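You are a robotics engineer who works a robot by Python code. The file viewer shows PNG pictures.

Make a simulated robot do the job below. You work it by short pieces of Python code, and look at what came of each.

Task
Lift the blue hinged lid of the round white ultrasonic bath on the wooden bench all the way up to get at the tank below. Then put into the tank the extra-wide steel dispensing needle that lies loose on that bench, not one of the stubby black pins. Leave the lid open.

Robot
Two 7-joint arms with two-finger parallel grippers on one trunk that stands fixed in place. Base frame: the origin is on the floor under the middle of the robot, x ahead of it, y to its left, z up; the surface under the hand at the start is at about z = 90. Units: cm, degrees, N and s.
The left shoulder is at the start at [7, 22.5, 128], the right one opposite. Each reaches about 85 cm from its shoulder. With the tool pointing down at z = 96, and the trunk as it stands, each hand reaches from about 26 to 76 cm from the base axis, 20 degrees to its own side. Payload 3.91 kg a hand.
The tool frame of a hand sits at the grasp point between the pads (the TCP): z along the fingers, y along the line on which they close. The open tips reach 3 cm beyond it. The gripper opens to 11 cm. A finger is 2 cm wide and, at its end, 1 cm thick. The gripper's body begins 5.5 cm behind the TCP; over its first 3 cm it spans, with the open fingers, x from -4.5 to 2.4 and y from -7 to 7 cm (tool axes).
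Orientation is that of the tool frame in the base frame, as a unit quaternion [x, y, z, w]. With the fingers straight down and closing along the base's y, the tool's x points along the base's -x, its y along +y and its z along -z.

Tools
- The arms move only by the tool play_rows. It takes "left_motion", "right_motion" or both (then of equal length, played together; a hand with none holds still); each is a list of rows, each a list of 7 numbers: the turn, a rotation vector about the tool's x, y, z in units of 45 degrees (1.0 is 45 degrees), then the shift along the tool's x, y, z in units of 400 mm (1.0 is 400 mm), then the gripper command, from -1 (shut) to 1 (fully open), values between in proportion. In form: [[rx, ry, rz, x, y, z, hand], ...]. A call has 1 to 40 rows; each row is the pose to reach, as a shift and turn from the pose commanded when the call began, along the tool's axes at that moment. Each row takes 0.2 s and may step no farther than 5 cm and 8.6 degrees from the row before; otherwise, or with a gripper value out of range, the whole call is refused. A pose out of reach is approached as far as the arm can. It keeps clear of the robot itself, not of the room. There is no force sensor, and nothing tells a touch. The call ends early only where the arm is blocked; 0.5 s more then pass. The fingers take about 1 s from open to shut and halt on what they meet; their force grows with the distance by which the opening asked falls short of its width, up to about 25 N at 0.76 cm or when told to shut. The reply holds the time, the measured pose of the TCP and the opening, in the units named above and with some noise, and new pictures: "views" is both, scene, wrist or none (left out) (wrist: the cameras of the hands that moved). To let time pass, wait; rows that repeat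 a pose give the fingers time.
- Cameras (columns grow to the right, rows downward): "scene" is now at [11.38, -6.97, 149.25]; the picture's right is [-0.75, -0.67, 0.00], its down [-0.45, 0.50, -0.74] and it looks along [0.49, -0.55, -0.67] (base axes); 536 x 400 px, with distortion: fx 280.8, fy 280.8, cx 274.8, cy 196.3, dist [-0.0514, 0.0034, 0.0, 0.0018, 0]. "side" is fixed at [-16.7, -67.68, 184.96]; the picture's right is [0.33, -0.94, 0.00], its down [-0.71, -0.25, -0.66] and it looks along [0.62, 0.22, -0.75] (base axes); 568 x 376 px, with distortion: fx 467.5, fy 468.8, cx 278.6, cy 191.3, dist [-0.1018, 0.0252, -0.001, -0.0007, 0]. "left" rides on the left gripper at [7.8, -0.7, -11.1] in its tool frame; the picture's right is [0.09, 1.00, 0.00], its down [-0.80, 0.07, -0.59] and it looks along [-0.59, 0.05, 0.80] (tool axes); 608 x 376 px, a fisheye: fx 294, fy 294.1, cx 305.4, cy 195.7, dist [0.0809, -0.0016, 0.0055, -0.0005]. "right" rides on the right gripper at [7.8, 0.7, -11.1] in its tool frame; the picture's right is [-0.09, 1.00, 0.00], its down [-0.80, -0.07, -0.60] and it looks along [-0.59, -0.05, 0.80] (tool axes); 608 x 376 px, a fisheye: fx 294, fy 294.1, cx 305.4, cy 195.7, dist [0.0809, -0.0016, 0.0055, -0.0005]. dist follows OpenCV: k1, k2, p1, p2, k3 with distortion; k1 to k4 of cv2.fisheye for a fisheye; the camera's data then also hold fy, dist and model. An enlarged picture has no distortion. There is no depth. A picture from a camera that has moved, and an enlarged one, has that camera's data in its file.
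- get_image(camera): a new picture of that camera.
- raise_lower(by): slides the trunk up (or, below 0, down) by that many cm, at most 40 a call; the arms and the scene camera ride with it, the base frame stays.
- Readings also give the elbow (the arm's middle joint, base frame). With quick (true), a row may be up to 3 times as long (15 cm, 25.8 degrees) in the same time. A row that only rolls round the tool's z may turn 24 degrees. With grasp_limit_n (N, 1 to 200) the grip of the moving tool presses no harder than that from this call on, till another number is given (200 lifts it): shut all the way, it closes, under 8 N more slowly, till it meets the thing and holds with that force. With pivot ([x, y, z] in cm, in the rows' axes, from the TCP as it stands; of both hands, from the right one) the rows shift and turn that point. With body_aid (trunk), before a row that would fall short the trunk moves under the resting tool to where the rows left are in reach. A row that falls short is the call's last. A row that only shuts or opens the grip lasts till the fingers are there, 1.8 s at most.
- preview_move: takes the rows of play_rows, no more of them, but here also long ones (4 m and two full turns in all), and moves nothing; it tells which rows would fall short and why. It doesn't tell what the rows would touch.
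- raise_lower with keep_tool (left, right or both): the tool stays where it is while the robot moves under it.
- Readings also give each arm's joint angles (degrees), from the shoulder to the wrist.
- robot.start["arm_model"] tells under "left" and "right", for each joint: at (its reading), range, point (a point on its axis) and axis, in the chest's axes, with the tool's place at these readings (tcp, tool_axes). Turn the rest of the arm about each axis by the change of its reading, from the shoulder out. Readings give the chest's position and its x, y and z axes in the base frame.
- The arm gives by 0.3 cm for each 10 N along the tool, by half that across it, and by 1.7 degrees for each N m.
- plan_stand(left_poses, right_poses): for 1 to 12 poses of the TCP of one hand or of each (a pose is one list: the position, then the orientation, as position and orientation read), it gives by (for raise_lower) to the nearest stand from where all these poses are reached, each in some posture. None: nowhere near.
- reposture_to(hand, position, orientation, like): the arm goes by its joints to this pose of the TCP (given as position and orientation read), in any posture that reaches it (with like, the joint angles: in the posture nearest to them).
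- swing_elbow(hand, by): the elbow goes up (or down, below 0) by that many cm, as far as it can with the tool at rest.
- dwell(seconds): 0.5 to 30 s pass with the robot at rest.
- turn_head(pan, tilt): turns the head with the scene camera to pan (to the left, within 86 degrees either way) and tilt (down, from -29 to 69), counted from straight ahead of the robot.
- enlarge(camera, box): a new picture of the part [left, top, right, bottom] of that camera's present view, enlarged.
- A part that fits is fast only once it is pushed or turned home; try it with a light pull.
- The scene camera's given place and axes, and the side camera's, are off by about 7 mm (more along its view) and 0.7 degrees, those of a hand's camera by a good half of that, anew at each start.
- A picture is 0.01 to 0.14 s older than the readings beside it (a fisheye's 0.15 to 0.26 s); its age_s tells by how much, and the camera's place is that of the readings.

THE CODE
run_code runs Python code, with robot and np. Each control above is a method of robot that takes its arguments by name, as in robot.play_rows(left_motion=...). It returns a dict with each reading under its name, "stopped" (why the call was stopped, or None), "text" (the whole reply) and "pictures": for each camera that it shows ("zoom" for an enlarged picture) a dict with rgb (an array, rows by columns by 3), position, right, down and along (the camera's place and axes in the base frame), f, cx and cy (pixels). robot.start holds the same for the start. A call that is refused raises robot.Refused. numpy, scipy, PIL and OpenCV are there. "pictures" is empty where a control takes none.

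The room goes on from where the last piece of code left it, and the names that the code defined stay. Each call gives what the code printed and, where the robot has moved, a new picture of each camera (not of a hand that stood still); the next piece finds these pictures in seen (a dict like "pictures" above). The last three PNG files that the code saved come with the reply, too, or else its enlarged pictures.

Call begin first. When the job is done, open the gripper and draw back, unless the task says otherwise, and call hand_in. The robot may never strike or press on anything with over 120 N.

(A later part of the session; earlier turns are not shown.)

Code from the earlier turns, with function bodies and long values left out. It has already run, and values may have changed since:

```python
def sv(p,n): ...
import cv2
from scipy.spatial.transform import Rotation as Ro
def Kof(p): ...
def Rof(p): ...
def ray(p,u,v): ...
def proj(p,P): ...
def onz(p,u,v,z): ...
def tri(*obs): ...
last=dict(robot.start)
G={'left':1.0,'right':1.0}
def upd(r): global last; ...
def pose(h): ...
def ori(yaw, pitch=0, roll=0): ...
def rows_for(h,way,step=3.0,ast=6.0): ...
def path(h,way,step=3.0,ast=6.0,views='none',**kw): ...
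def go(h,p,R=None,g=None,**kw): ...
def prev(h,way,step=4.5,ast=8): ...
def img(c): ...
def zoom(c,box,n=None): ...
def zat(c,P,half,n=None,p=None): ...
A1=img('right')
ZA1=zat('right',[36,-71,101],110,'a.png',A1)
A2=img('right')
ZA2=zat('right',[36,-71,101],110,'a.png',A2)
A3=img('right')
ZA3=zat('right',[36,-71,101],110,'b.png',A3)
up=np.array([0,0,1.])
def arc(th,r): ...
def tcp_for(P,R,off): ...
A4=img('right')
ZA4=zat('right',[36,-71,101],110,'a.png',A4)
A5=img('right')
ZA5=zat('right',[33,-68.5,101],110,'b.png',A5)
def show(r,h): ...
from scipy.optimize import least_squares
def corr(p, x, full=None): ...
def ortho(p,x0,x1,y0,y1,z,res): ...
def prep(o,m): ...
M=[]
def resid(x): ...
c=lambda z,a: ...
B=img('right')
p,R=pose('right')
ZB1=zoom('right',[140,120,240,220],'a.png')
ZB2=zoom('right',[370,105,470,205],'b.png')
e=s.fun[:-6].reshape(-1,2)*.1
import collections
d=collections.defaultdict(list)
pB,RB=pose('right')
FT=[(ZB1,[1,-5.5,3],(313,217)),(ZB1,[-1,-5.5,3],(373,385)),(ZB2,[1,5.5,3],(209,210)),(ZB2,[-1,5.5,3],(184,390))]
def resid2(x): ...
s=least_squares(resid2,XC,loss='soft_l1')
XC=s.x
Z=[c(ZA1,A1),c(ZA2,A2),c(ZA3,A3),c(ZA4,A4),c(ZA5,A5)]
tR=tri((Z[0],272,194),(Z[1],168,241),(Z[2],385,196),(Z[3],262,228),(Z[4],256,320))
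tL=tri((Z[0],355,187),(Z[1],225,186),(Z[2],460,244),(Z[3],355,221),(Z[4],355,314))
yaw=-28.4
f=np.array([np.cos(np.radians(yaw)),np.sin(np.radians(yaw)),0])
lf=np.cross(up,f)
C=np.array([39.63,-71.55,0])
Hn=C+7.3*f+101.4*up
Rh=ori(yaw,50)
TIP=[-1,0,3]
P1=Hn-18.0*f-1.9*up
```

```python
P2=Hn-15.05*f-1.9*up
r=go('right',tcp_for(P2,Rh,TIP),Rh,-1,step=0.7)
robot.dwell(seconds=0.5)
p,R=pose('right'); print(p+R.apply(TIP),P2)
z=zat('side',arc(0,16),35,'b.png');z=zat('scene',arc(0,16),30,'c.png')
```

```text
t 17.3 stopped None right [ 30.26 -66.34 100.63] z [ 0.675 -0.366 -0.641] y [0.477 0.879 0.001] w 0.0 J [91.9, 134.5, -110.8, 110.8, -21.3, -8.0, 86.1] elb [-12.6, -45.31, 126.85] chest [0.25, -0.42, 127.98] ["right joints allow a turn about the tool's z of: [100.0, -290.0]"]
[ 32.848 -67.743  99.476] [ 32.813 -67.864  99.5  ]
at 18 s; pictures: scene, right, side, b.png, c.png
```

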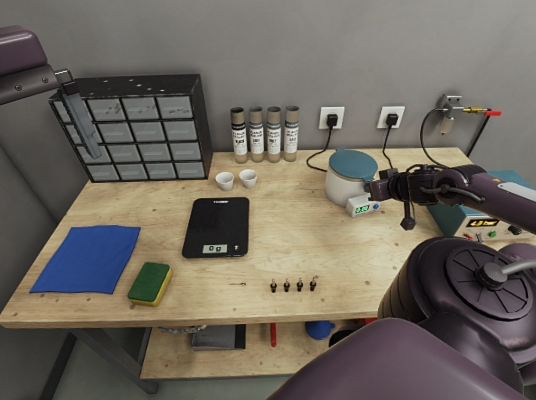

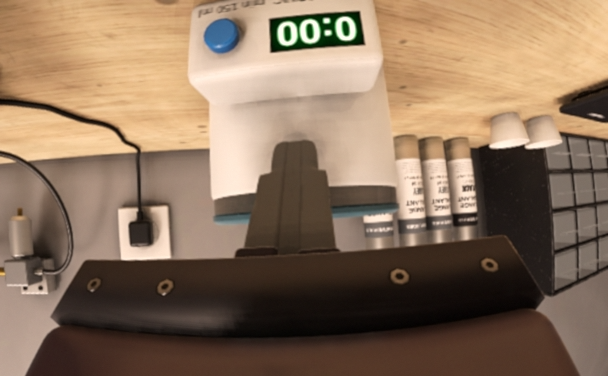

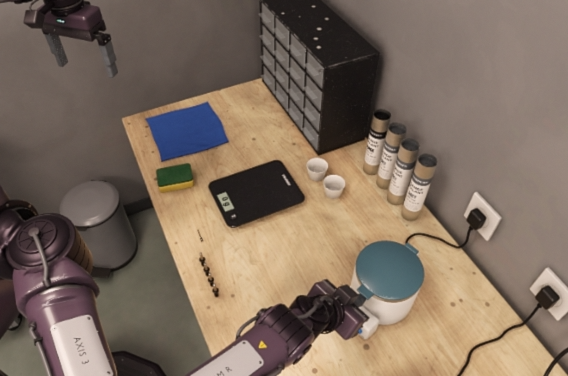

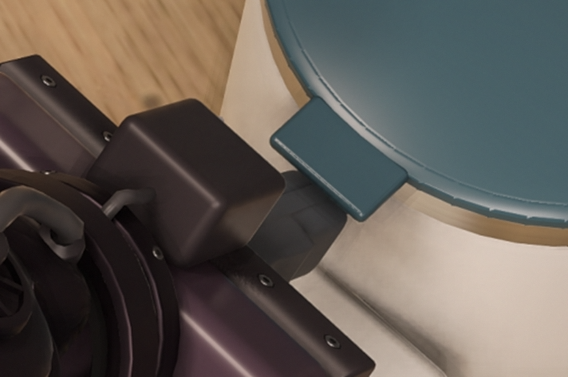

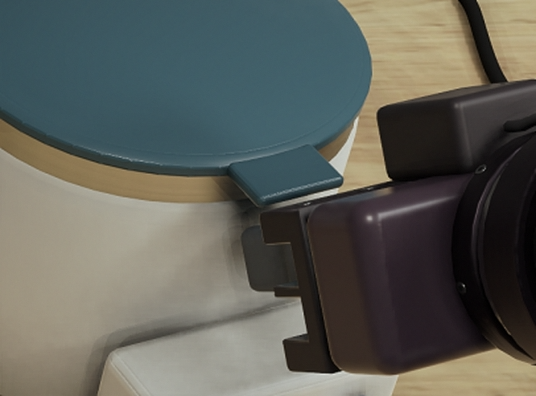

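```python
way=[(tcp_for(arc(t,15.05),Rh,TIP),Rh,-1) for t in (-5,-3,-1,1,3,6,9,12,16,20,23,25)]
r=path('right',way,step=1.5)
robot.dwell(seconds=0.5)
z=zat('side',arc(20,10),65,'b.png');z=zat('scene',arc(20,10),55,'c.png')
```

```text
t 20.5 stopped None right [ 31.51 -67.13 108.7 ] z [ 0.673 -0.368 -0.642] y [ 0.479  0.878 -0.001] w 0.0 J [88.0, 134.4, -93.6, 112.5, -34.7, -5.4, 93.7] elb [-12.51, -45.33, 128.39] chest [0.24, -0.42, 127.98] ["right joints allow a turn about the tool's z of: [90.0, -320.0]"]
at 21 s; pictures: scene, right, side, b.png, c.png
```

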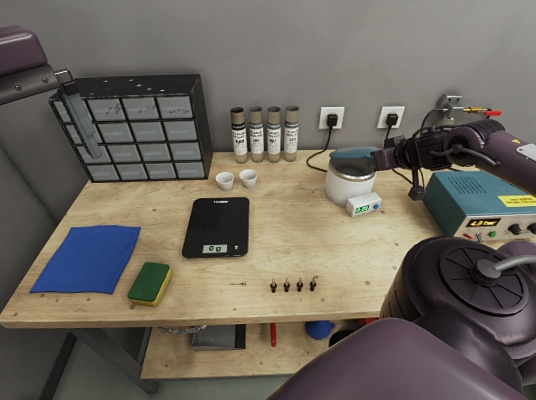

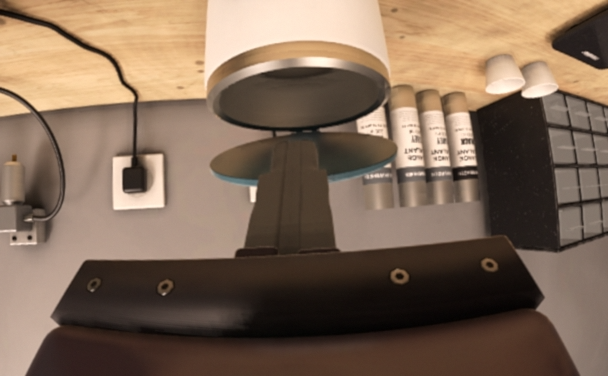

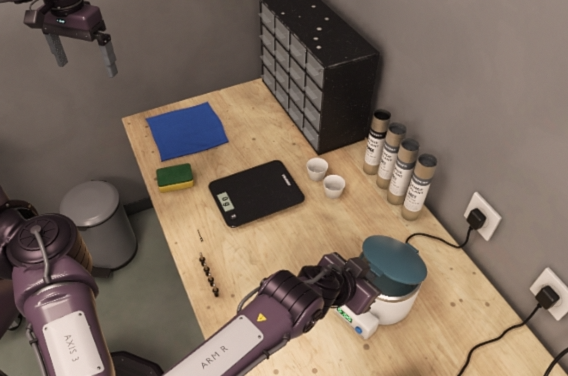

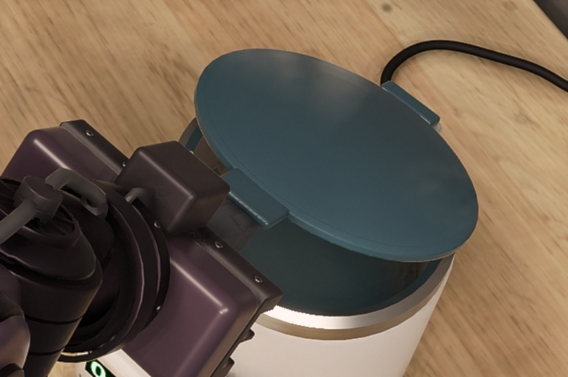

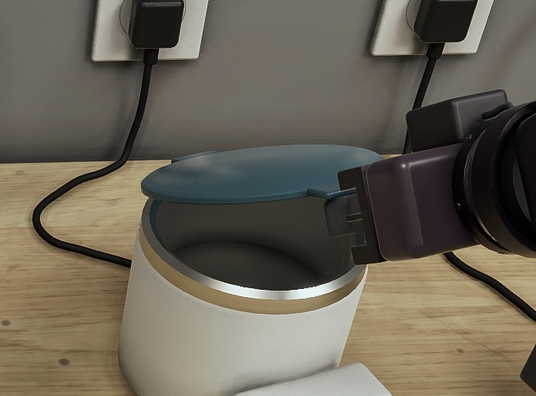

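```python
way=[(tcp_for(arc(t,np.interp(t,[25,45,75],[15.05,14.9,14.4])),Rh,TIP),Rh,-1) for t in np.arange(28,76,3)]
r=path('right',way,step=1.5)
robot.dwell(seconds=0.5)
z=zat('side',arc(60,6),75,'b.png');z=zat('scene',arc(60,6),65,'c.png')
```

```text
t 24.8 stopped None right [ 39.64 -71.45 116.45] z [ 0.676 -0.36  -0.643] y [0.471 0.882 0.001] w 0.0 J [86.1, 116.1, -77.3, 95.3, -49.1, -3.8, 96.5] elb [-4.71, -49.98, 129.23] chest [0.31, -0.47, 127.99] ["right joints allow a turn about the tool's z of: [80.0, -320.0]"]
at 25 s; pictures: scene, right, side, b.png, c.png
```

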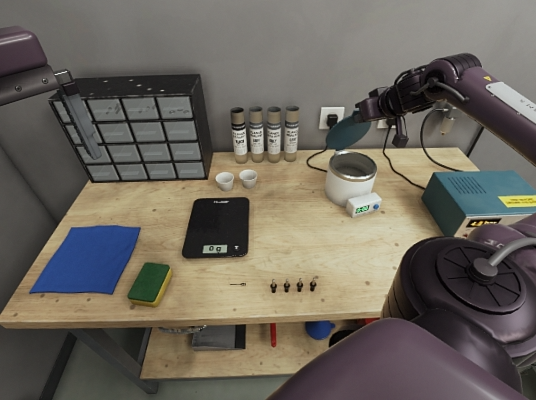

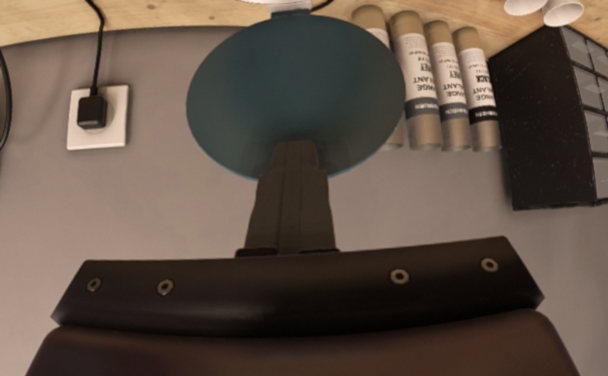

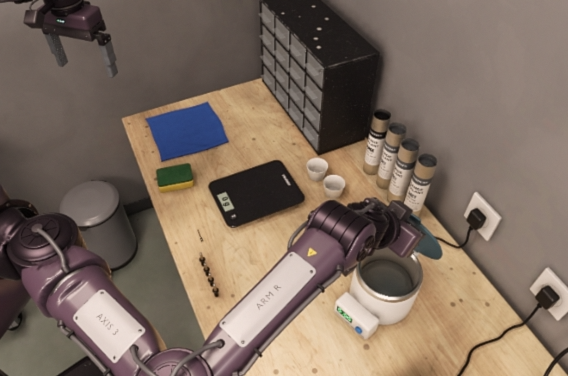

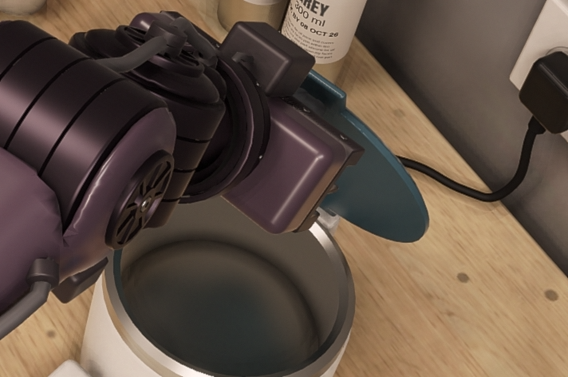

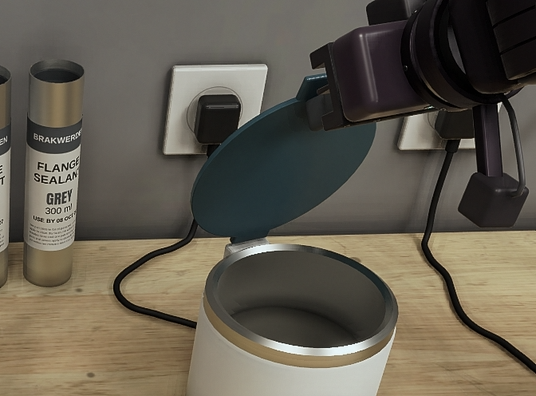

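```python
way=[(tcp_for(arc(t,14.3),Rh,TIP),Rh,-1) for t in np.arange(75,94,1.5)]
r=path('right',way,step=1.5)
robot.dwell(seconds=1)
z=zat('side',arc(90,6),75,'b.png');z=zat('scene',arc(90,6),65,'c.png')
```

```text
t 28.8 stopped None right [ 44.16 -74.1  116.96] z [ 0.669 -0.365 -0.647] y [ 0.476  0.879 -0.004] w 0.0 J [83.9, 106.0, -74.1, 83.2, -50.3, -4.2, 93.9] elb [0.62, -51.96, 129.3] chest [0.35, -0.49, 127.99] ["right joints allow a turn about the tool's z of: [80.0, -330.0]"]
at 30 s; pictures: scene, right, side, b.png, c.png
```

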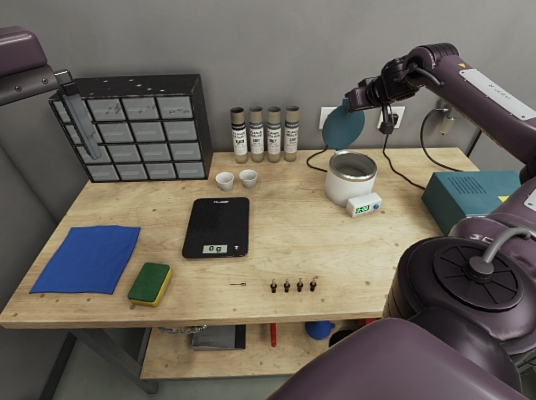

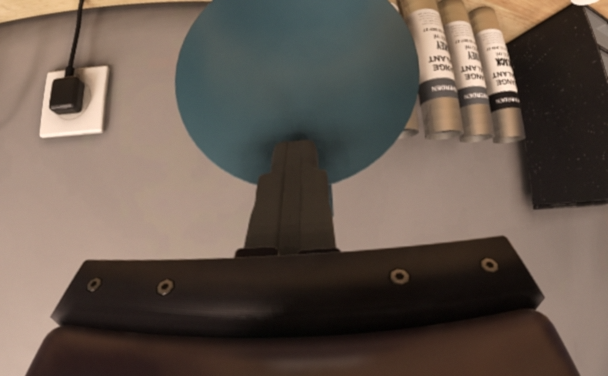

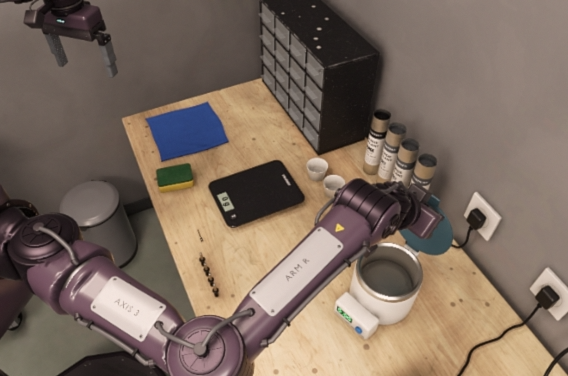

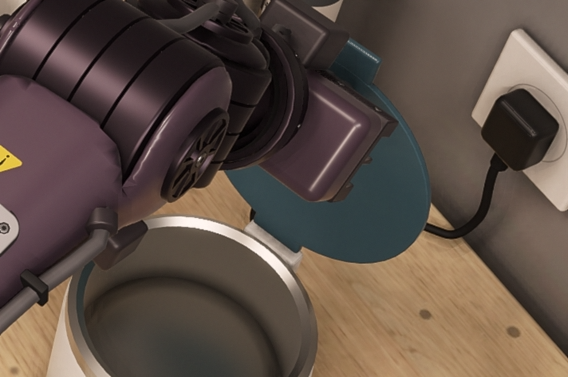

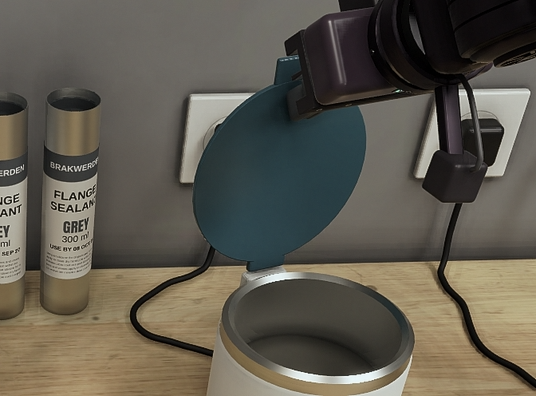

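```python
BOX=[345,205,475,335]
ref=zoom('side',BOX,'a.png'); print(ref['rgb'].shape)
def gray(z): return cv2.cvtColor(z['rgb'],cv2.COLOR_RGB2GRAY).astype(np.float32)
def shift(a,b,u,v,h=22,s=14):
    u,v=int(u),int(v)
    cc=cv2.matchTemplate(gray(b)[v-h-s:v+h+s+1,u-h-s:u+h+s+1],gray(a)[v-h:v+h+1,u-h:u+h+1],cv2.TM_CCOEFF_NORMED)
    _,mx,_,l=cv2.minMaxLoc(cc); x,y=l
    if 0<x<2*s and 0<y<2*s:
        dx=(cc[y,x-1]-cc[y,x+1])/(2*(cc[y,x-1]-2*cc[y,x]+cc[y,x+1])); dy=(cc[y-1,x]-cc[y+1,x])/(2*(cc[y-1,x]-2*cc[y,x]+cc[y+1,x]))
    else: dx=dy=0
    return np.array([x+dx-s,y+dy-s,mx])
def lidw(p):
    hsv=cv2.cvtColor(p['rgb'],cv2.COLOR_RGB2HSV); m=((hsv[...,0]>85)&(hsv[...,0]<110)&(hsv[...,1]>60))
    w=m[:,120:480].sum(1); return w.max(),int(m.sum())
rimuv=proj(ref,C-7*lf+101*up)[0]; print(rimuv)
print(lidw(img('right')))
for t in (95,97,99):
    r=go('right',tcp_for(arc(t,14.3),Rh,TIP),Rh,-1,step=0.3); robot.dwell(seconds=0.5)
    z=zoom('side',BOX,'b.png'); sh=shift(ref,z,*rimuv); print(t,sh,lidw(img('right')))
    if np.hypot(*sh[:2])>1.0: break
z=zat('scene',arc(90,6),65,'c.png')
```

```text
(377, 568, 3)
[287.3   252.488]
(np.int64(49), 1520)
t 30.7 stopped None right [ 44.61 -74.28 116.81] z [ 0.677 -0.362 -0.641] y [0.474 0.881 0.003] w 0.0 J [83.7, 105.4, -74.4, 82.4, -49.4, -4.0, 93.8] elb [1.04, -51.82, 129.46] chest [0.33, -0.5, 128.0] ["right joints allow a turn about the tool's z of: [80.0, -340.0]"]
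95 [-0.02   0.004  1.   ] (np.int64(45), 1472)
t 31.8 stopped None right [ 44.9  -74.31 116.61] z [ 0.676 -0.363 -0.641] y [0.475 0.88  0.002] w 0.0 J [83.6, 104.8, -74.3, 81.7, -49.4, -4.0, 93.6] elb [1.17, -52.29, 129.33] chest [0.36, -0.34, 128.01] ["right joints allow a turn about the tool's z of: [80.0, -340.0]"]
97 [-0.017  0.008  1.   ] (np.int64(63), 2063)
t 33.2 stopped None right [ 45.56 -74.8  116.86] z [ 0.672 -0.366 -0.643] y [ 0.473  0.881 -0.007] w 0.0 J [83.3, 103.2, -73.5, 79.5, -50.1, -4.2, 92.5] elb [2.08, -51.8, 129.05] chest [0.37, -0.34, 128.01] ["right joints allow a turn about the tool's z of: [80.0, -340.0]"]
99 [-0.02   0.003  1.   ] (np.int64(52), 1515)
at 34 s; pictures: scene, right, side, a.png, b.png, c.png
```

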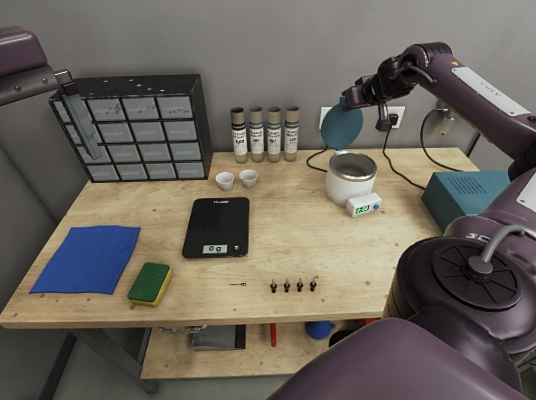

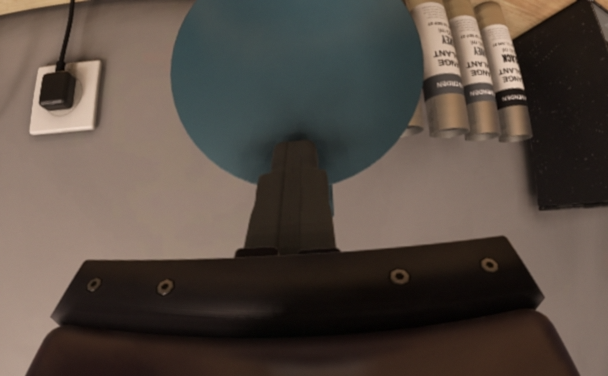

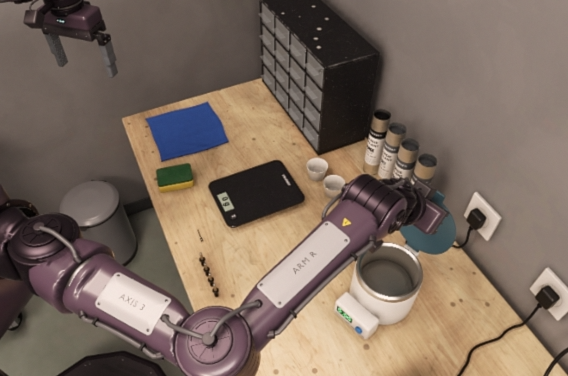

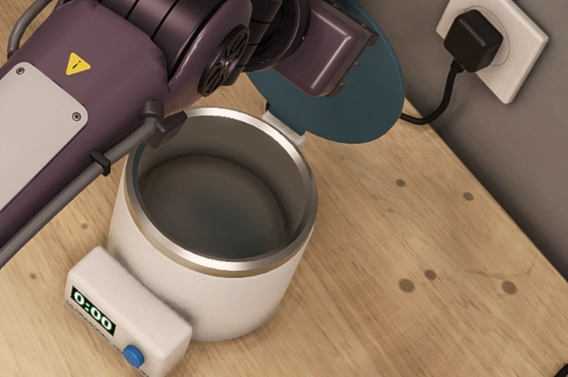

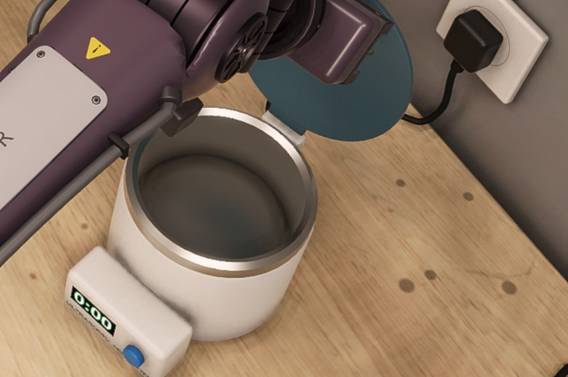

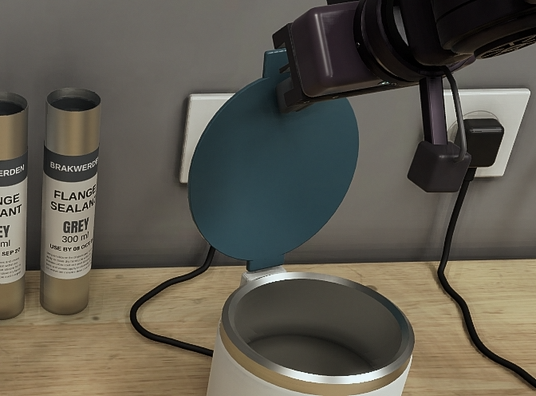

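```python
def lidedge(z):
    a=z['rgb'].astype(float); d=cv2.GaussianBlur(a[...,2]-a[...,0],(0,0),1.0)
    out=[]
    for v in range(55,90,2):
        row=d[v,380:440]; idx=np.where(row>5)[0]
        if len(idx)==0: continue
        i=idx.max()
        if i+1<len(row): out.append(380+i+(row[i]-5)/(row[i]-row[i+1]))
    return np.mean(out)
e0=lidedge(zoom('side',BOX)); print(lidedge(ref),e0)
for t in (100.5,102,103.5,105,106.5,108):
    r=upd(robot.play_rows(right_motion=rows_for('right',[(tcp_for(arc(t,14.3),Rh,TIP),Rh,-1)],0.3),views='none')); upd(robot.dwell(seconds=0.5))
    p,R=pose('right'); q=p+R.apply(TIP)-Hn
    z=zoom('side',BOX,'b.png'); sh=shift(ref,z,*rimuv); e=lidedge(z)
    print(t,'tip angle',np.degrees(np.arctan2(q[2],-q@f)).round(1),sh,round(e,2),r['stopped'])
    if np.hypot(*sh[:2])>0.5 or e-e0<0.5: break
    e0=e
z=zat('scene',arc(90,6),65,'c.png')
```

```text
400.5015071438302 411.11905722022385
100.5 tip angle 100.0 [-0.017  0.006  1.   ] 412.26 None
102 tip angle 102.2 [-0.012  0.009  1.   ] 415.44 None
103.5 tip angle 103.3 [-0.015  0.01   1.   ] 417.1 None
105 tip angle 105.2 [-0.018  0.006  1.   ] 419.58 None
106.5 tip angle 106.1 [-0.081 -0.154  0.997] 419.94 None
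at 40 s; pictures: scene, right, side, b.png, c.png
```

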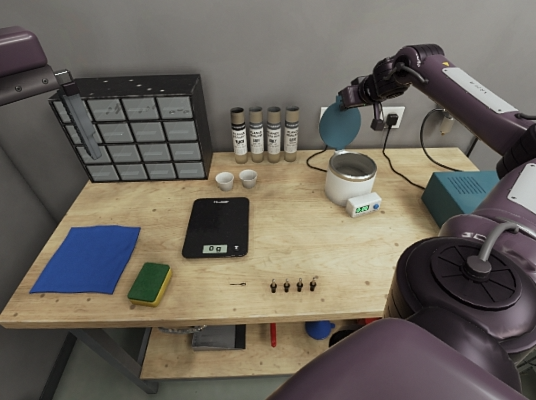

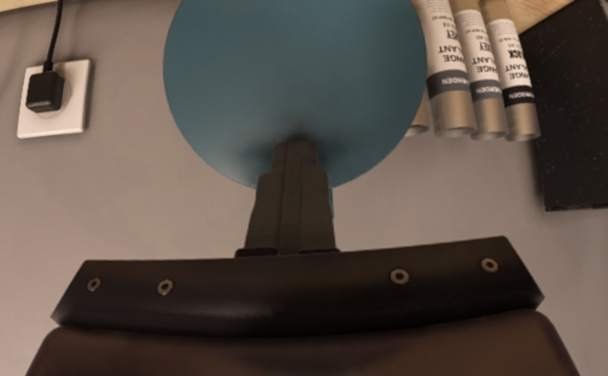

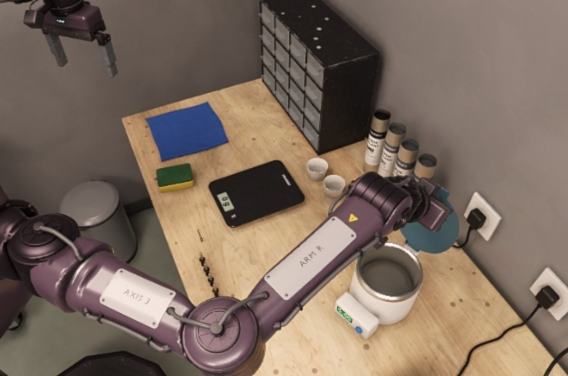

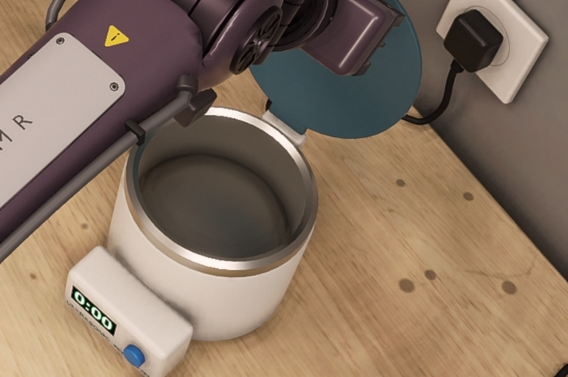

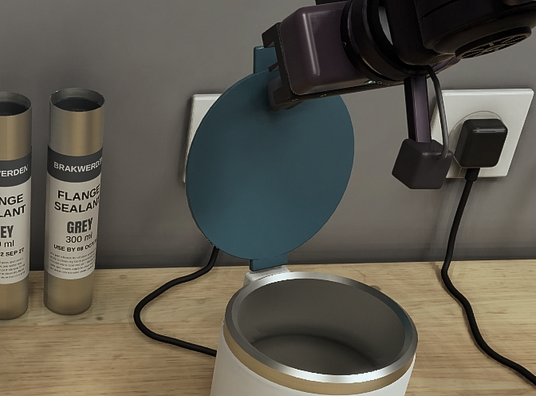

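```python
p,R=pose('right')
r=path('right',[(p-1.5*f+0.3*up,Rh,-1),(p-8*f+3*up,Rh,-1)],step=1.5)
robot.dwell(seconds=1.5)
z=zoom('side',BOX,'b.png'); print(shift(ref,z,*rimuv),lidedge(z))
z=zat('scene',arc(90,6),65,'c.png')
```

```text
t 41.4 stopped None right [ 40.04 -71.66 119.13] z [ 0.672 -0.369 -0.643] y [ 0.476  0.879 -0.007] w 0.0 J [84.2, 114.3, -71.2, 93.4, -53.7, -4.0, 96.9] elb [-3.53, -50.7, 129.59] chest [0.16, -0.34, 127.97] ["right joints allow a turn about the tool's z of: [80.0, -320.0]"]
[0.448 0.403 0.993] 419.78319027066766
at 43 s; pictures: scene, right, side, b.png, c.png
```

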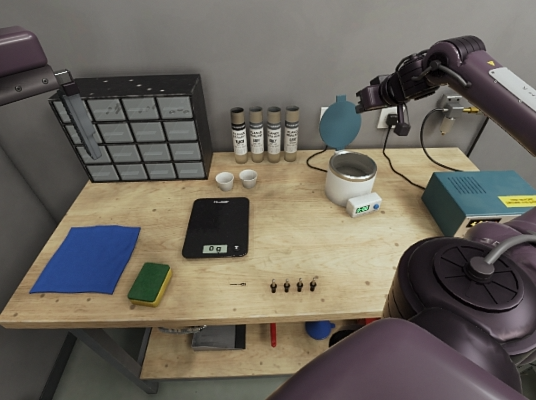

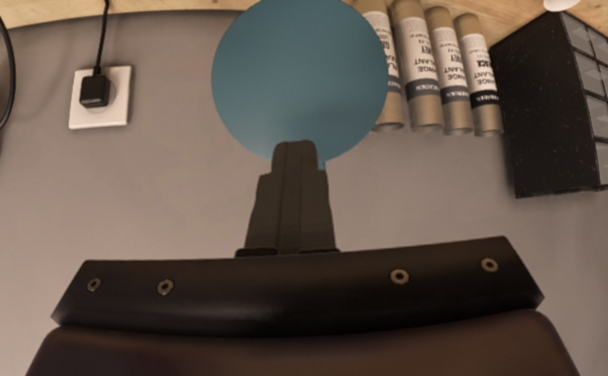

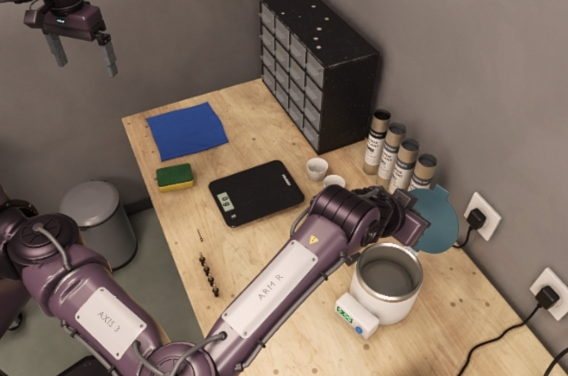

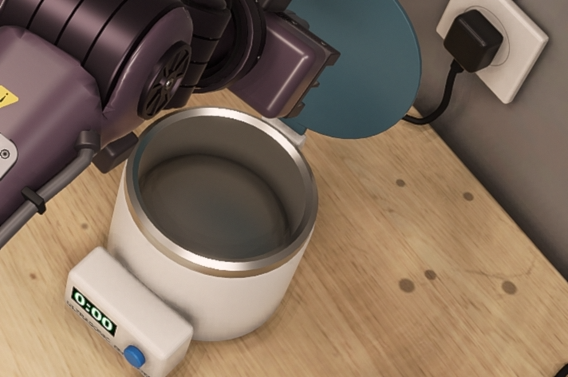

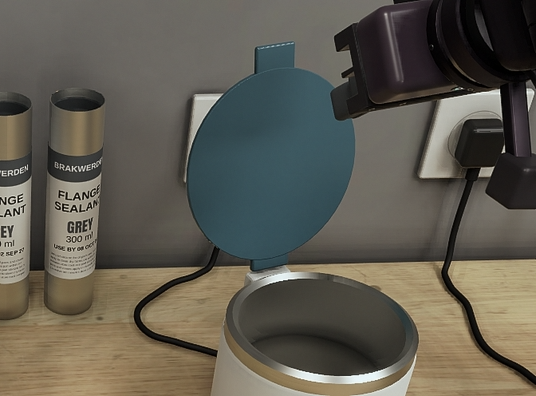

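```python
z=zoom('side',BOX)
for uv in [(92,312),(135,335),(230,335),(430,275),(470,45),(215,265),(180,335)]: print(uv,shift(ref,z,*uv,h=18,s=6))
r=path('right',[([33,-68,121],ori(yaw,30),-1),([33,-68,116],ori(yaw,0),1)],step=2.5,ast=5)
upd(robot.dwell(seconds=0.7))
A6=img('right'); ZA6=zat('right',[39.6,-71.5,99],100,'a.png',A6)
z=zoom('side',BOX,'b.png')
```

```text
(92, 312) [0.905 0.77  0.957]
(135, 335) [0.673 0.46  0.993]
(230, 335) [0.228 0.17  0.997]
(430, 275) [-0.005  0.033  0.983]
(470, 45) [-0.004  0.001  0.994]
(215, 265) [-0.246  0.059  0.997]
(180, 335) [0.769 0.309 0.997]
t 45.6 stopped None right [ 32.96 -68.01 116.15] z [ 0.     0.008 -1.   ] y [0.48  0.877 0.007] w 11.02 J [-5.7, 121.6, -16.9, 66.2, -82.4, 38.3, 94.2] elb [10.14, -48.32, 143.28] chest [0.3, -0.39, 128.06] ["right joints allow a turn about the tool's z of: [80.0, -310.0]"]
at 46 s; pictures: scene, right, side, a.png, b.png
```

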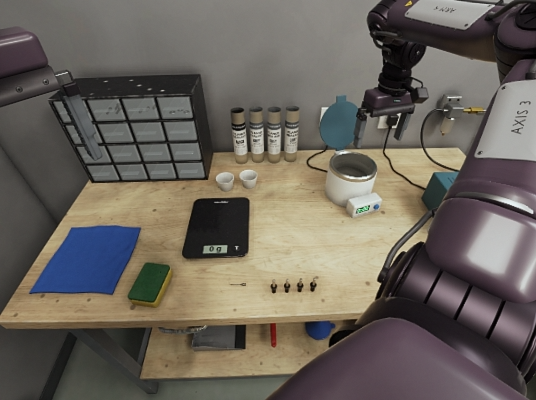

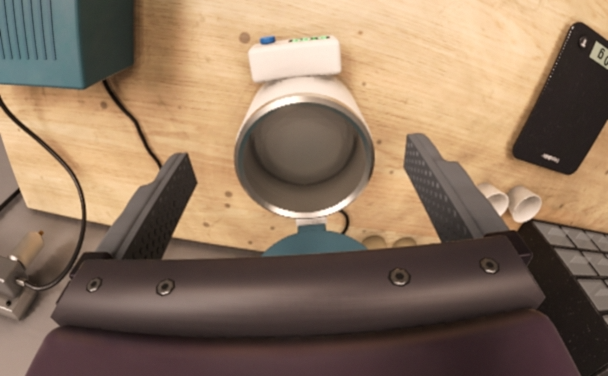

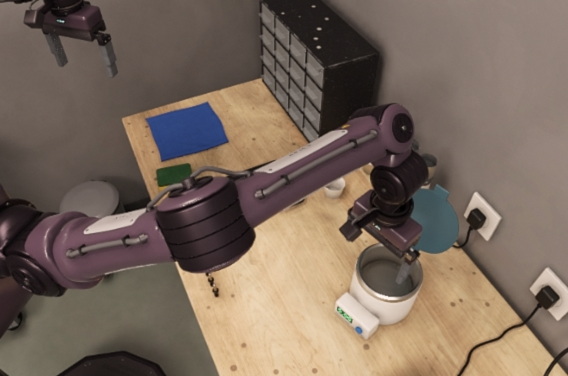

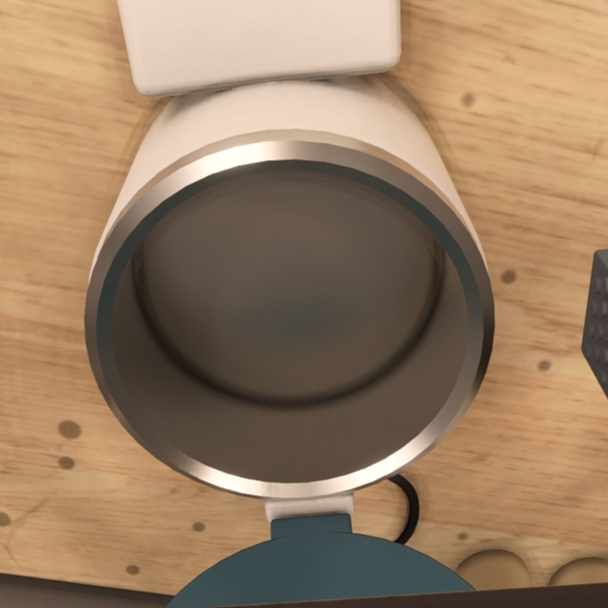

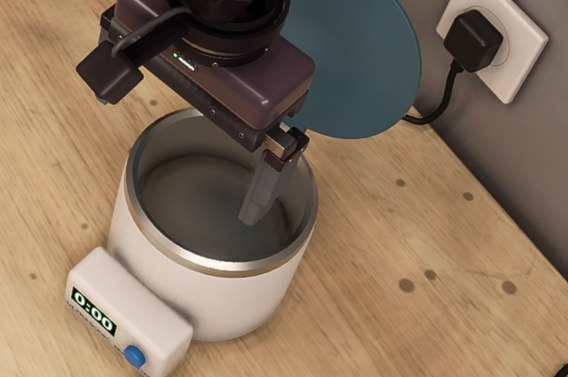

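```python
Z6=corr(ZA6,XC,A6)
def circ(pts):
    A=np.c_[2*pts[:,:2],np.ones(len(pts))]; q=np.linalg.lstsq(A,(pts[:,:2]**2).sum(1),rcond=None)[0]; return q[:2],np.sqrt(q[2]+q[0]**2+q[1]**2)
print('rim',circ(np.array([onz(Z6,u,v,101.1) for u,v in [(85,320),(494,315),(290,498),(280,141),(140,440),(445,435)]])))
for z in (92,93,94,95,96): print('floor',z,circ(np.array([onz(Z6,u,v,z) for u,v in [(138,270),(440,265),(290,403),(180,360),(400,360)]])))
r=path('right',[([32,-58,116],ori(-15),0.2),([38,-32,110],ori(35),0.2)],step=3,ast=6)
upd(robot.dwell(seconds=0.7))
N0=np.array([40.9,-27.1,90.3])
N1=img('right'); ZN1=zat('right',N0,45,'a.png',N1)
```

```text
rim (array([ 39.616, -71.551]), np.float64(6.995652937021113))
floor 92 (array([ 41.276, -72.571]), np.float64(6.725810575319741))
floor 93 (array([ 40.865, -72.31 ]), np.float64(6.529921784706304))
floor 94 (array([ 40.454, -72.049]), np.float64(6.334032994091067))
floor 95 (array([ 40.043, -71.789]), np.float64(6.138144203476302))
floor 96 (array([ 39.632, -71.528]), np.float64(5.942255412861827))
t 50.3 stopped None right [ 37.95 -32.08 109.89] z [ 0.002 -0.006 -1.   ] y [-0.581  0.814 -0.006] w 6.65 J [-12.0, 132.4, 11.1, 127.6, -58.9, 28.4, 109.3] elb [13.41, -44.1, 147.59] chest [0.41, -0.13, 127.91] ["right joints allow a turn about the tool's z of: [60.0, -280.0]"]
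at 51 s; pictures: scene, right, side, a.png
```

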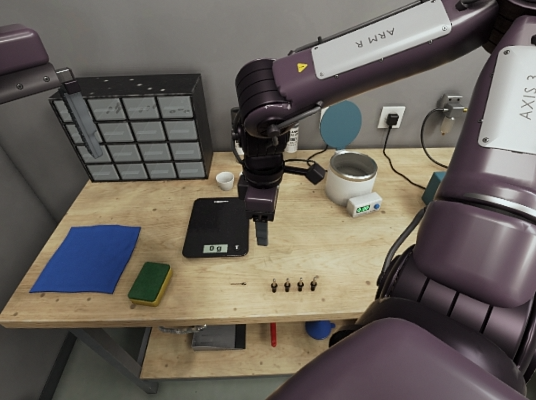

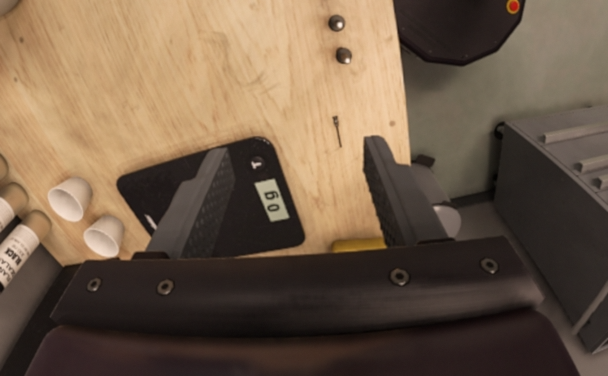

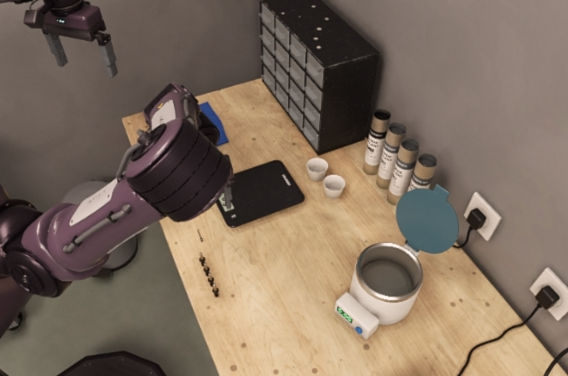

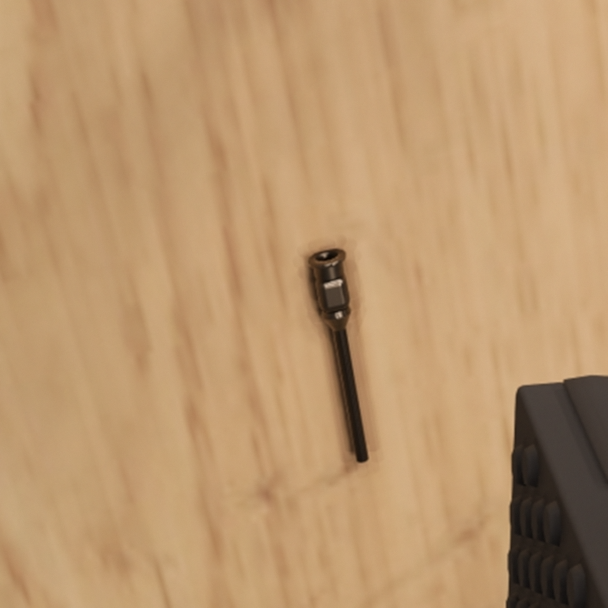

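```python
Zn=corr(ZN1,XC,N1)
a=onz(Zn,327,257,90.3); b=onz(Zn,362,459,90.12); hub=onz(Zn,332,291,90.3)
print(a,b,hub,np.linalg.norm(a-b),np.degrees(np.arctan2(*(b-a)[[1,0]])))
print('hub w',np.linalg.norm(onz(Zn,315,296,90.3)-onz(Zn,349,291,90.3)),'flange',np.linalg.norm(onz(Zn,308,261,90.3)-onz(Zn,346,255,90.3)))
print('pin',onz(corr(N1,XC),344,55,91.5))
ny=np.degrees(np.arctan2(*(b-a)[[1,0]])); Rn=ori(ny)
r=go('right',[hub[0],hub[1],99],Rn,-0.45,step=2)
upd(robot.dwell(seconds=0.7))
N2=img('right'); ZN2=zat('right',hub,55,'a.png',N2)
```

```text
[ 39.689 -26.885  90.3  ] [ 42.437 -24.286  90.12 ] [ 40.122 -26.495  90.3  ] 3.7866188230876525 43.394720044445776
hub w 0.5531937890282825 flange 0.6118552105038778
pin [ 33.652 -29.957  91.5  ]
t 53.0 stopped None right [ 39.95 -26.25  99.08] z [-0.002  0.006 -1.   ] y [-0.683  0.73   0.006] w 3.01 J [-43.1, 135.8, 25.0, 123.2, -49.9, 12.5, 111.6] elb [23.37, -42.77, 142.49] chest [0.39, -0.29, 128.06] ["right joints allow a turn about the tool's z of: [60.0, -280.0]"]
at 54 s; pictures: scene, right, side, a.png
```

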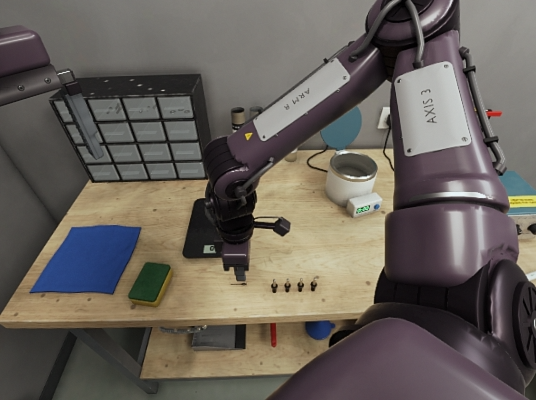

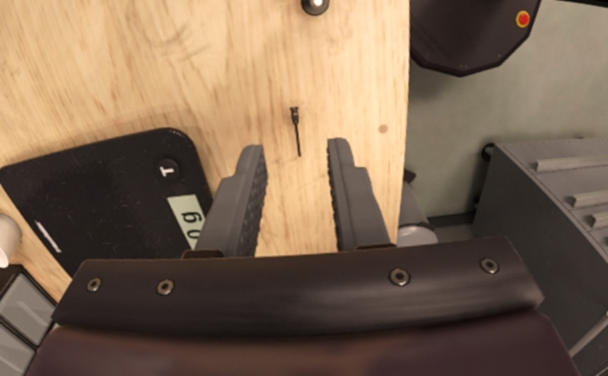

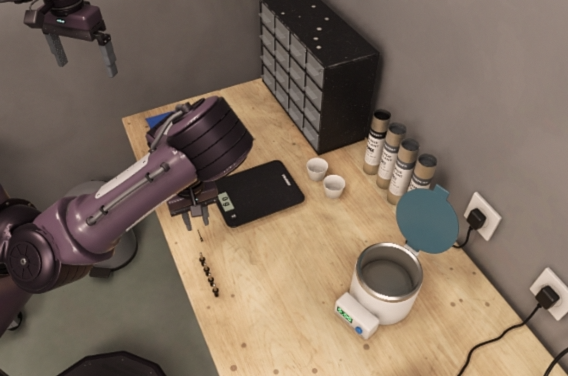

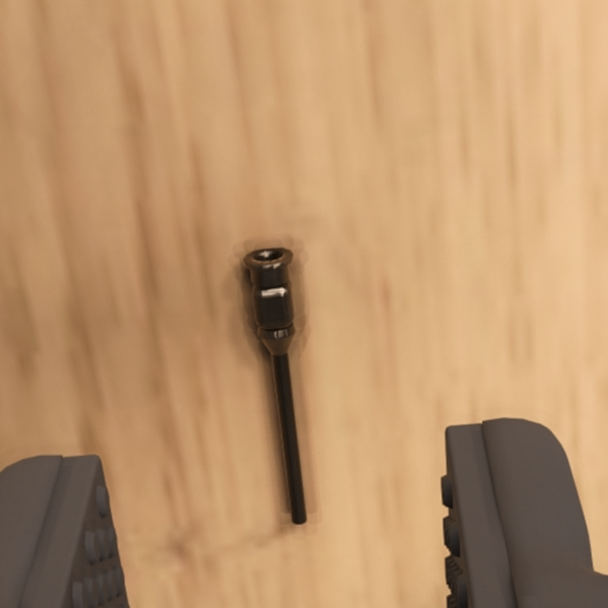

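```python
Zn2=corr(ZN2,XC,N2)
print(tri((Zn,327,257),(Zn2,268,257)),tri((Zn,362,459),(Zn2,299,520)))
a2=onz(Zn2,268,257,90.3); b2=onz(Zn2,299,520,90.12); print(a2,b2,np.degrees(np.arctan2(*(b2-a2)[[1,0]])))
def avg(h,n=4):
    ps=[];qs=[]
    for i in range(n):
        upd(robot.dwell(seconds=0.5)); ps.append(last[h+'_position']); qs.append(last[h+'_orientation'])
    last[h+'_position']=np.mean(ps,0); last[h+'_orientation']=Ro.from_quat(qs).mean().as_quat()
    return np.mean(ps,0),np.std(ps,0)
print(avg('right'))
d=(b2-a2); d[2]=0; d/=np.linalg.norm(d); ny=np.degrees(np.arctan2(d[1],d[0])); Rn=ori(ny)
gp=a2+0.7*d
r=go('right',[gp[0],gp[1],94.0],Rn,-0.55,step=1)
print(gp,avg('right'),pose('right')[1].apply([0,0,1]))
N3=img('right'); ZN3=zat('right',hub,55,'a.png',N3)
z=zat('scene',hub,25,'b.png')
```

```text
(array([ 39.44, -27.11,  91.04]), [0.04, 0.04]) (array([ 42.37, -24.37,  90.23]), [0.04, 0.04])
[ 39.612 -26.974  90.3  ] [ 42.39 -24.37  90.12] 43.15200912308041
(array([ 39.96, -26.26,  99.08]), array([0., 0., 0.]))
t 57.4 stopped None right [ 39.96 -26.59  93.65] z [-0.001  0.002 -1.   ] y [-0.683  0.731  0.002] w 2.4 J [-52.8, 137.5, 24.1, 119.4, -44.6, 6.3, 110.5] elb [26.13, -42.26, 140.32] chest [0.43, -0.3, 128.06] ["right joints allow a turn about the tool's z of: [60.0, -280.0]"]
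[ 40.123 -26.495  90.3  ] (array([ 40.18 , -26.67 ,  93.657]), array([0.007, 0.   , 0.004])) [ 0.     0.001 -1.   ]
at 59 s; pictures: scene, right, side, a.png, b.png
```

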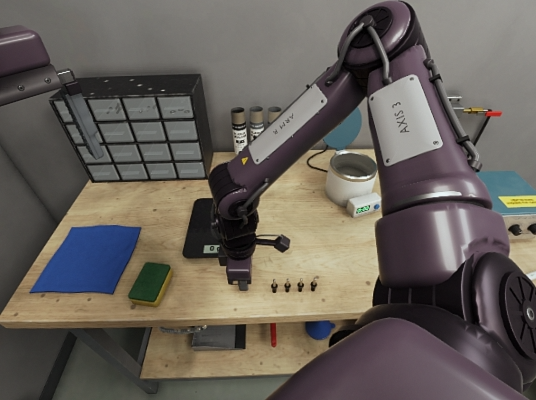

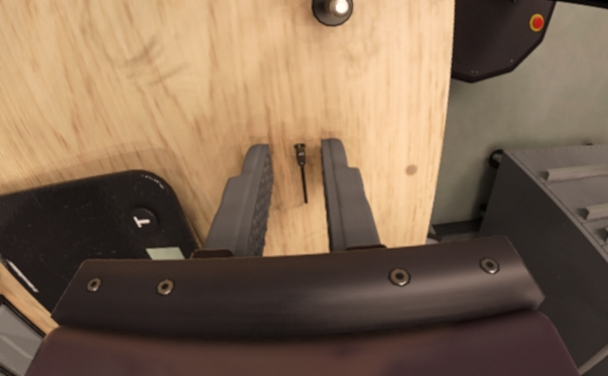

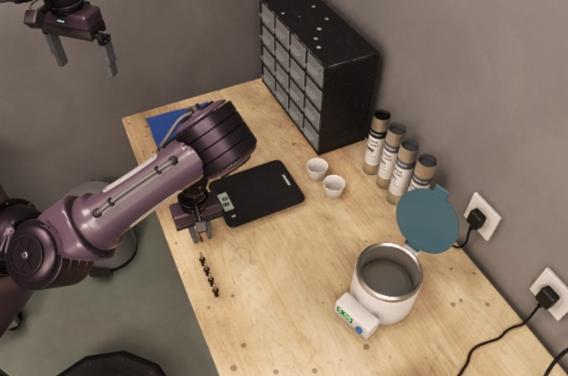

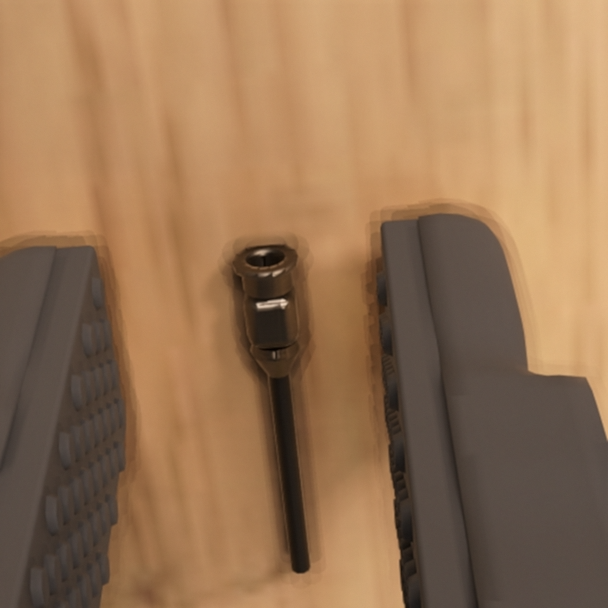

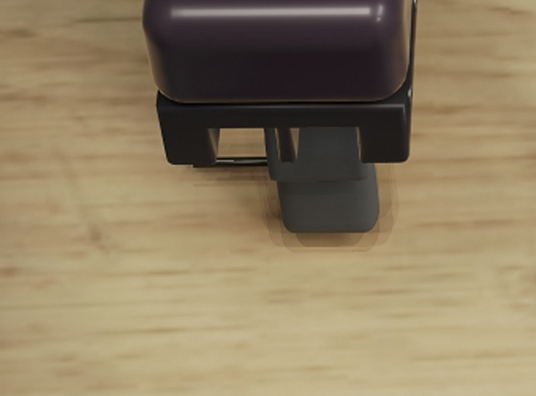

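```python
def rel(h,d,g=None,rot=(0,0,0),n=1,wait=0.5,**kw):
    g=G[h] if g is None else g
    rows=[[*(np.array(rot)/45*i/n),*(np.array(d)/40*i/n),g] for i in range(1,n+1)]
    r=upd(robot.play_rows(**{h+'_motion':[[float(x) for x in q] for q in rows]},views='none',**kw)); G[h]=g
    if wait: upd(robot.dwell(seconds=wait))
    return r
NB=[250,110,350,210]
r=rel('right',[0,0.18,0]); zp=zoom('right',NB); print(last['right_position'])
for i in range(5):
    r=rel('right',[0,0,0.15]); zz=zoom('right',NB,'a.png')
    u,v=proj(zz,[hub[0],hub[1],90.3])[0]
    sh=shift(zp,zz,285,290,h=50,s=30); print(i,last['right_position'],sh,r['stopped']); zp=zz
    if sh[1]<4: break
```

```text
[40.0, -26.58, 93.73]
0 [39.98, -26.53, 93.47] [0.303 6.227 0.992] None
1 [39.98, -26.6, 93.4] [-0.224 17.764  0.995] None
2 [39.97, -26.41, 93.28] [-8.225  1.255  0.993] None
at 64 s; pictures: scene, right, side, a.png
```

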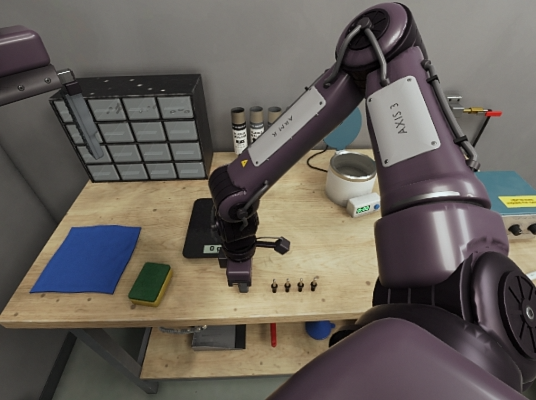

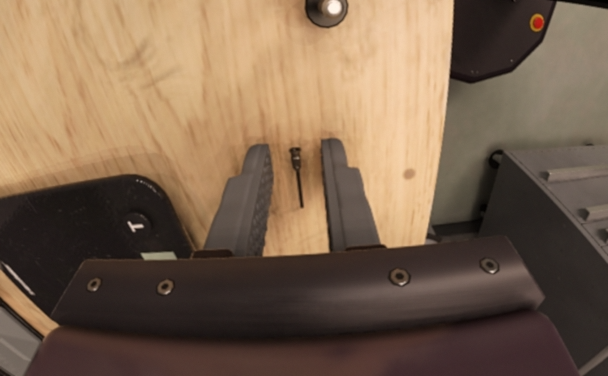

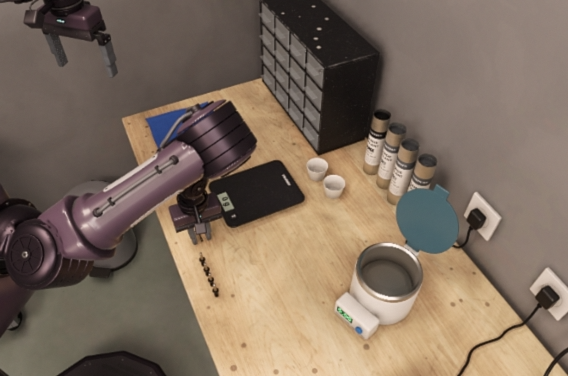

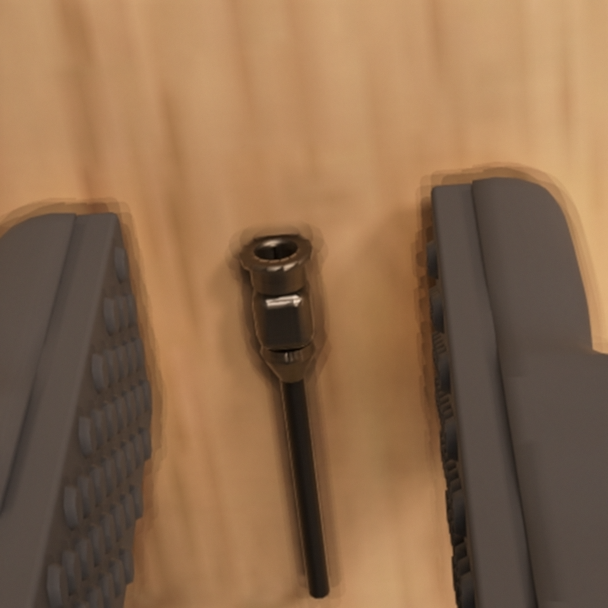

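```python
def campose(refp,p,z=89.95):
    # pose of p against the bench plane as seen in refp; returns camera position
    cr=corr(refp,XC); cp=corr(p,XC)
    bx=(30,52,-42,-16); res=0.04
    o1,m1=ortho(cr,*bx,z,res); o2,m2=ortho(cp,*bx,z,res)
    g1,k1=prep(o1,m1); g2,k2=prep(o2,m2)
    pts=cv2.goodFeaturesToTrack(g1,150,0.02,15,mask=k1&k2,blockSize=11)
    P=[];U=[]
    for u,v in pts[:,0].astype(int):
        h=22;s=14
        if min(u,v)<h+s or u>=g1.shape[1]-h-s-1 or v>=g1.shape[0]-h-s-1: continue
        cc=cv2.matchTemplate(g2[v-h-s:v+h+s+1,u-h-s:u+h+s+1],g1[v-h:v+h+1,u-h:u+h+1],cv2.TM_CCOEFF_NORMED)
        _,mx,_,l=cv2.minMaxLoc(cc)
        if mx>0.85 and 0<l[0]<2*s and 0<l[1]<2*s:
            P.append([bx[0]+u*res,bx[2]+v*res,z]); U.append(m2[v+l[1]-s,u+l[0]-s])
    P=np.array(P);U=np.array(U)
    s=least_squares(lambda x:(proj(corr(cp,x),P)-U).ravel(),np.zeros(6),loss='soft_l1',f_scale=0.4)
    q=corr(cp,s.x)
    # carry the fingertip along
    F0=Rof(cp);F1=Rof(q); pp,R=pose('right'); tip=pp+R.apply([0,0,3])
    return q['position']+F1@F0.T@(tip-cp['position']),len(P),np.sqrt(np.mean(s.fun**2))
upd(robot.dwell(seconds=0.5)); I0=img('right')
print(last['right_position'],campose(N3,I0),campose(N2,I0),campose(N1,I0))
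for i in range(3):
    r=rel('right',[0,0,0.15]); I=img('right'); print(i,last['right_position'],campose(N3,I),r['stopped'])
zz=zoom('right',NB,'a.png'); z=zat('scene',hub,20,'b.png')
```

```text
[39.97, -26.41, 93.28] (array([ 39.866, -26.418,  90.312]), 84, np.float64(0.3978882500794547)) (array([ 39.873, -26.491,  90.239]), 15, np.float64(0.623572256355997)) (array([ 39.969, -26.403,  90.124]), 17, np.float64(0.2554558332402894))
0 [40.1, -26.54, 93.15] (array([ 40.075, -26.537,  90.082]), 86, np.float64(0.39086241066491506)) None
1 [39.94, -26.6, 93.07] (array([ 39.831, -26.518,  90.039]), 84, np.float64(0.3847558439088674)) None
2 [39.95, -26.59, 93.07] (array([ 39.851, -26.524,  90.06 ]), 84, np.float64(0.271180154917067)) None
at 67 s; pictures: scene, right, side, a.png, b.png
```

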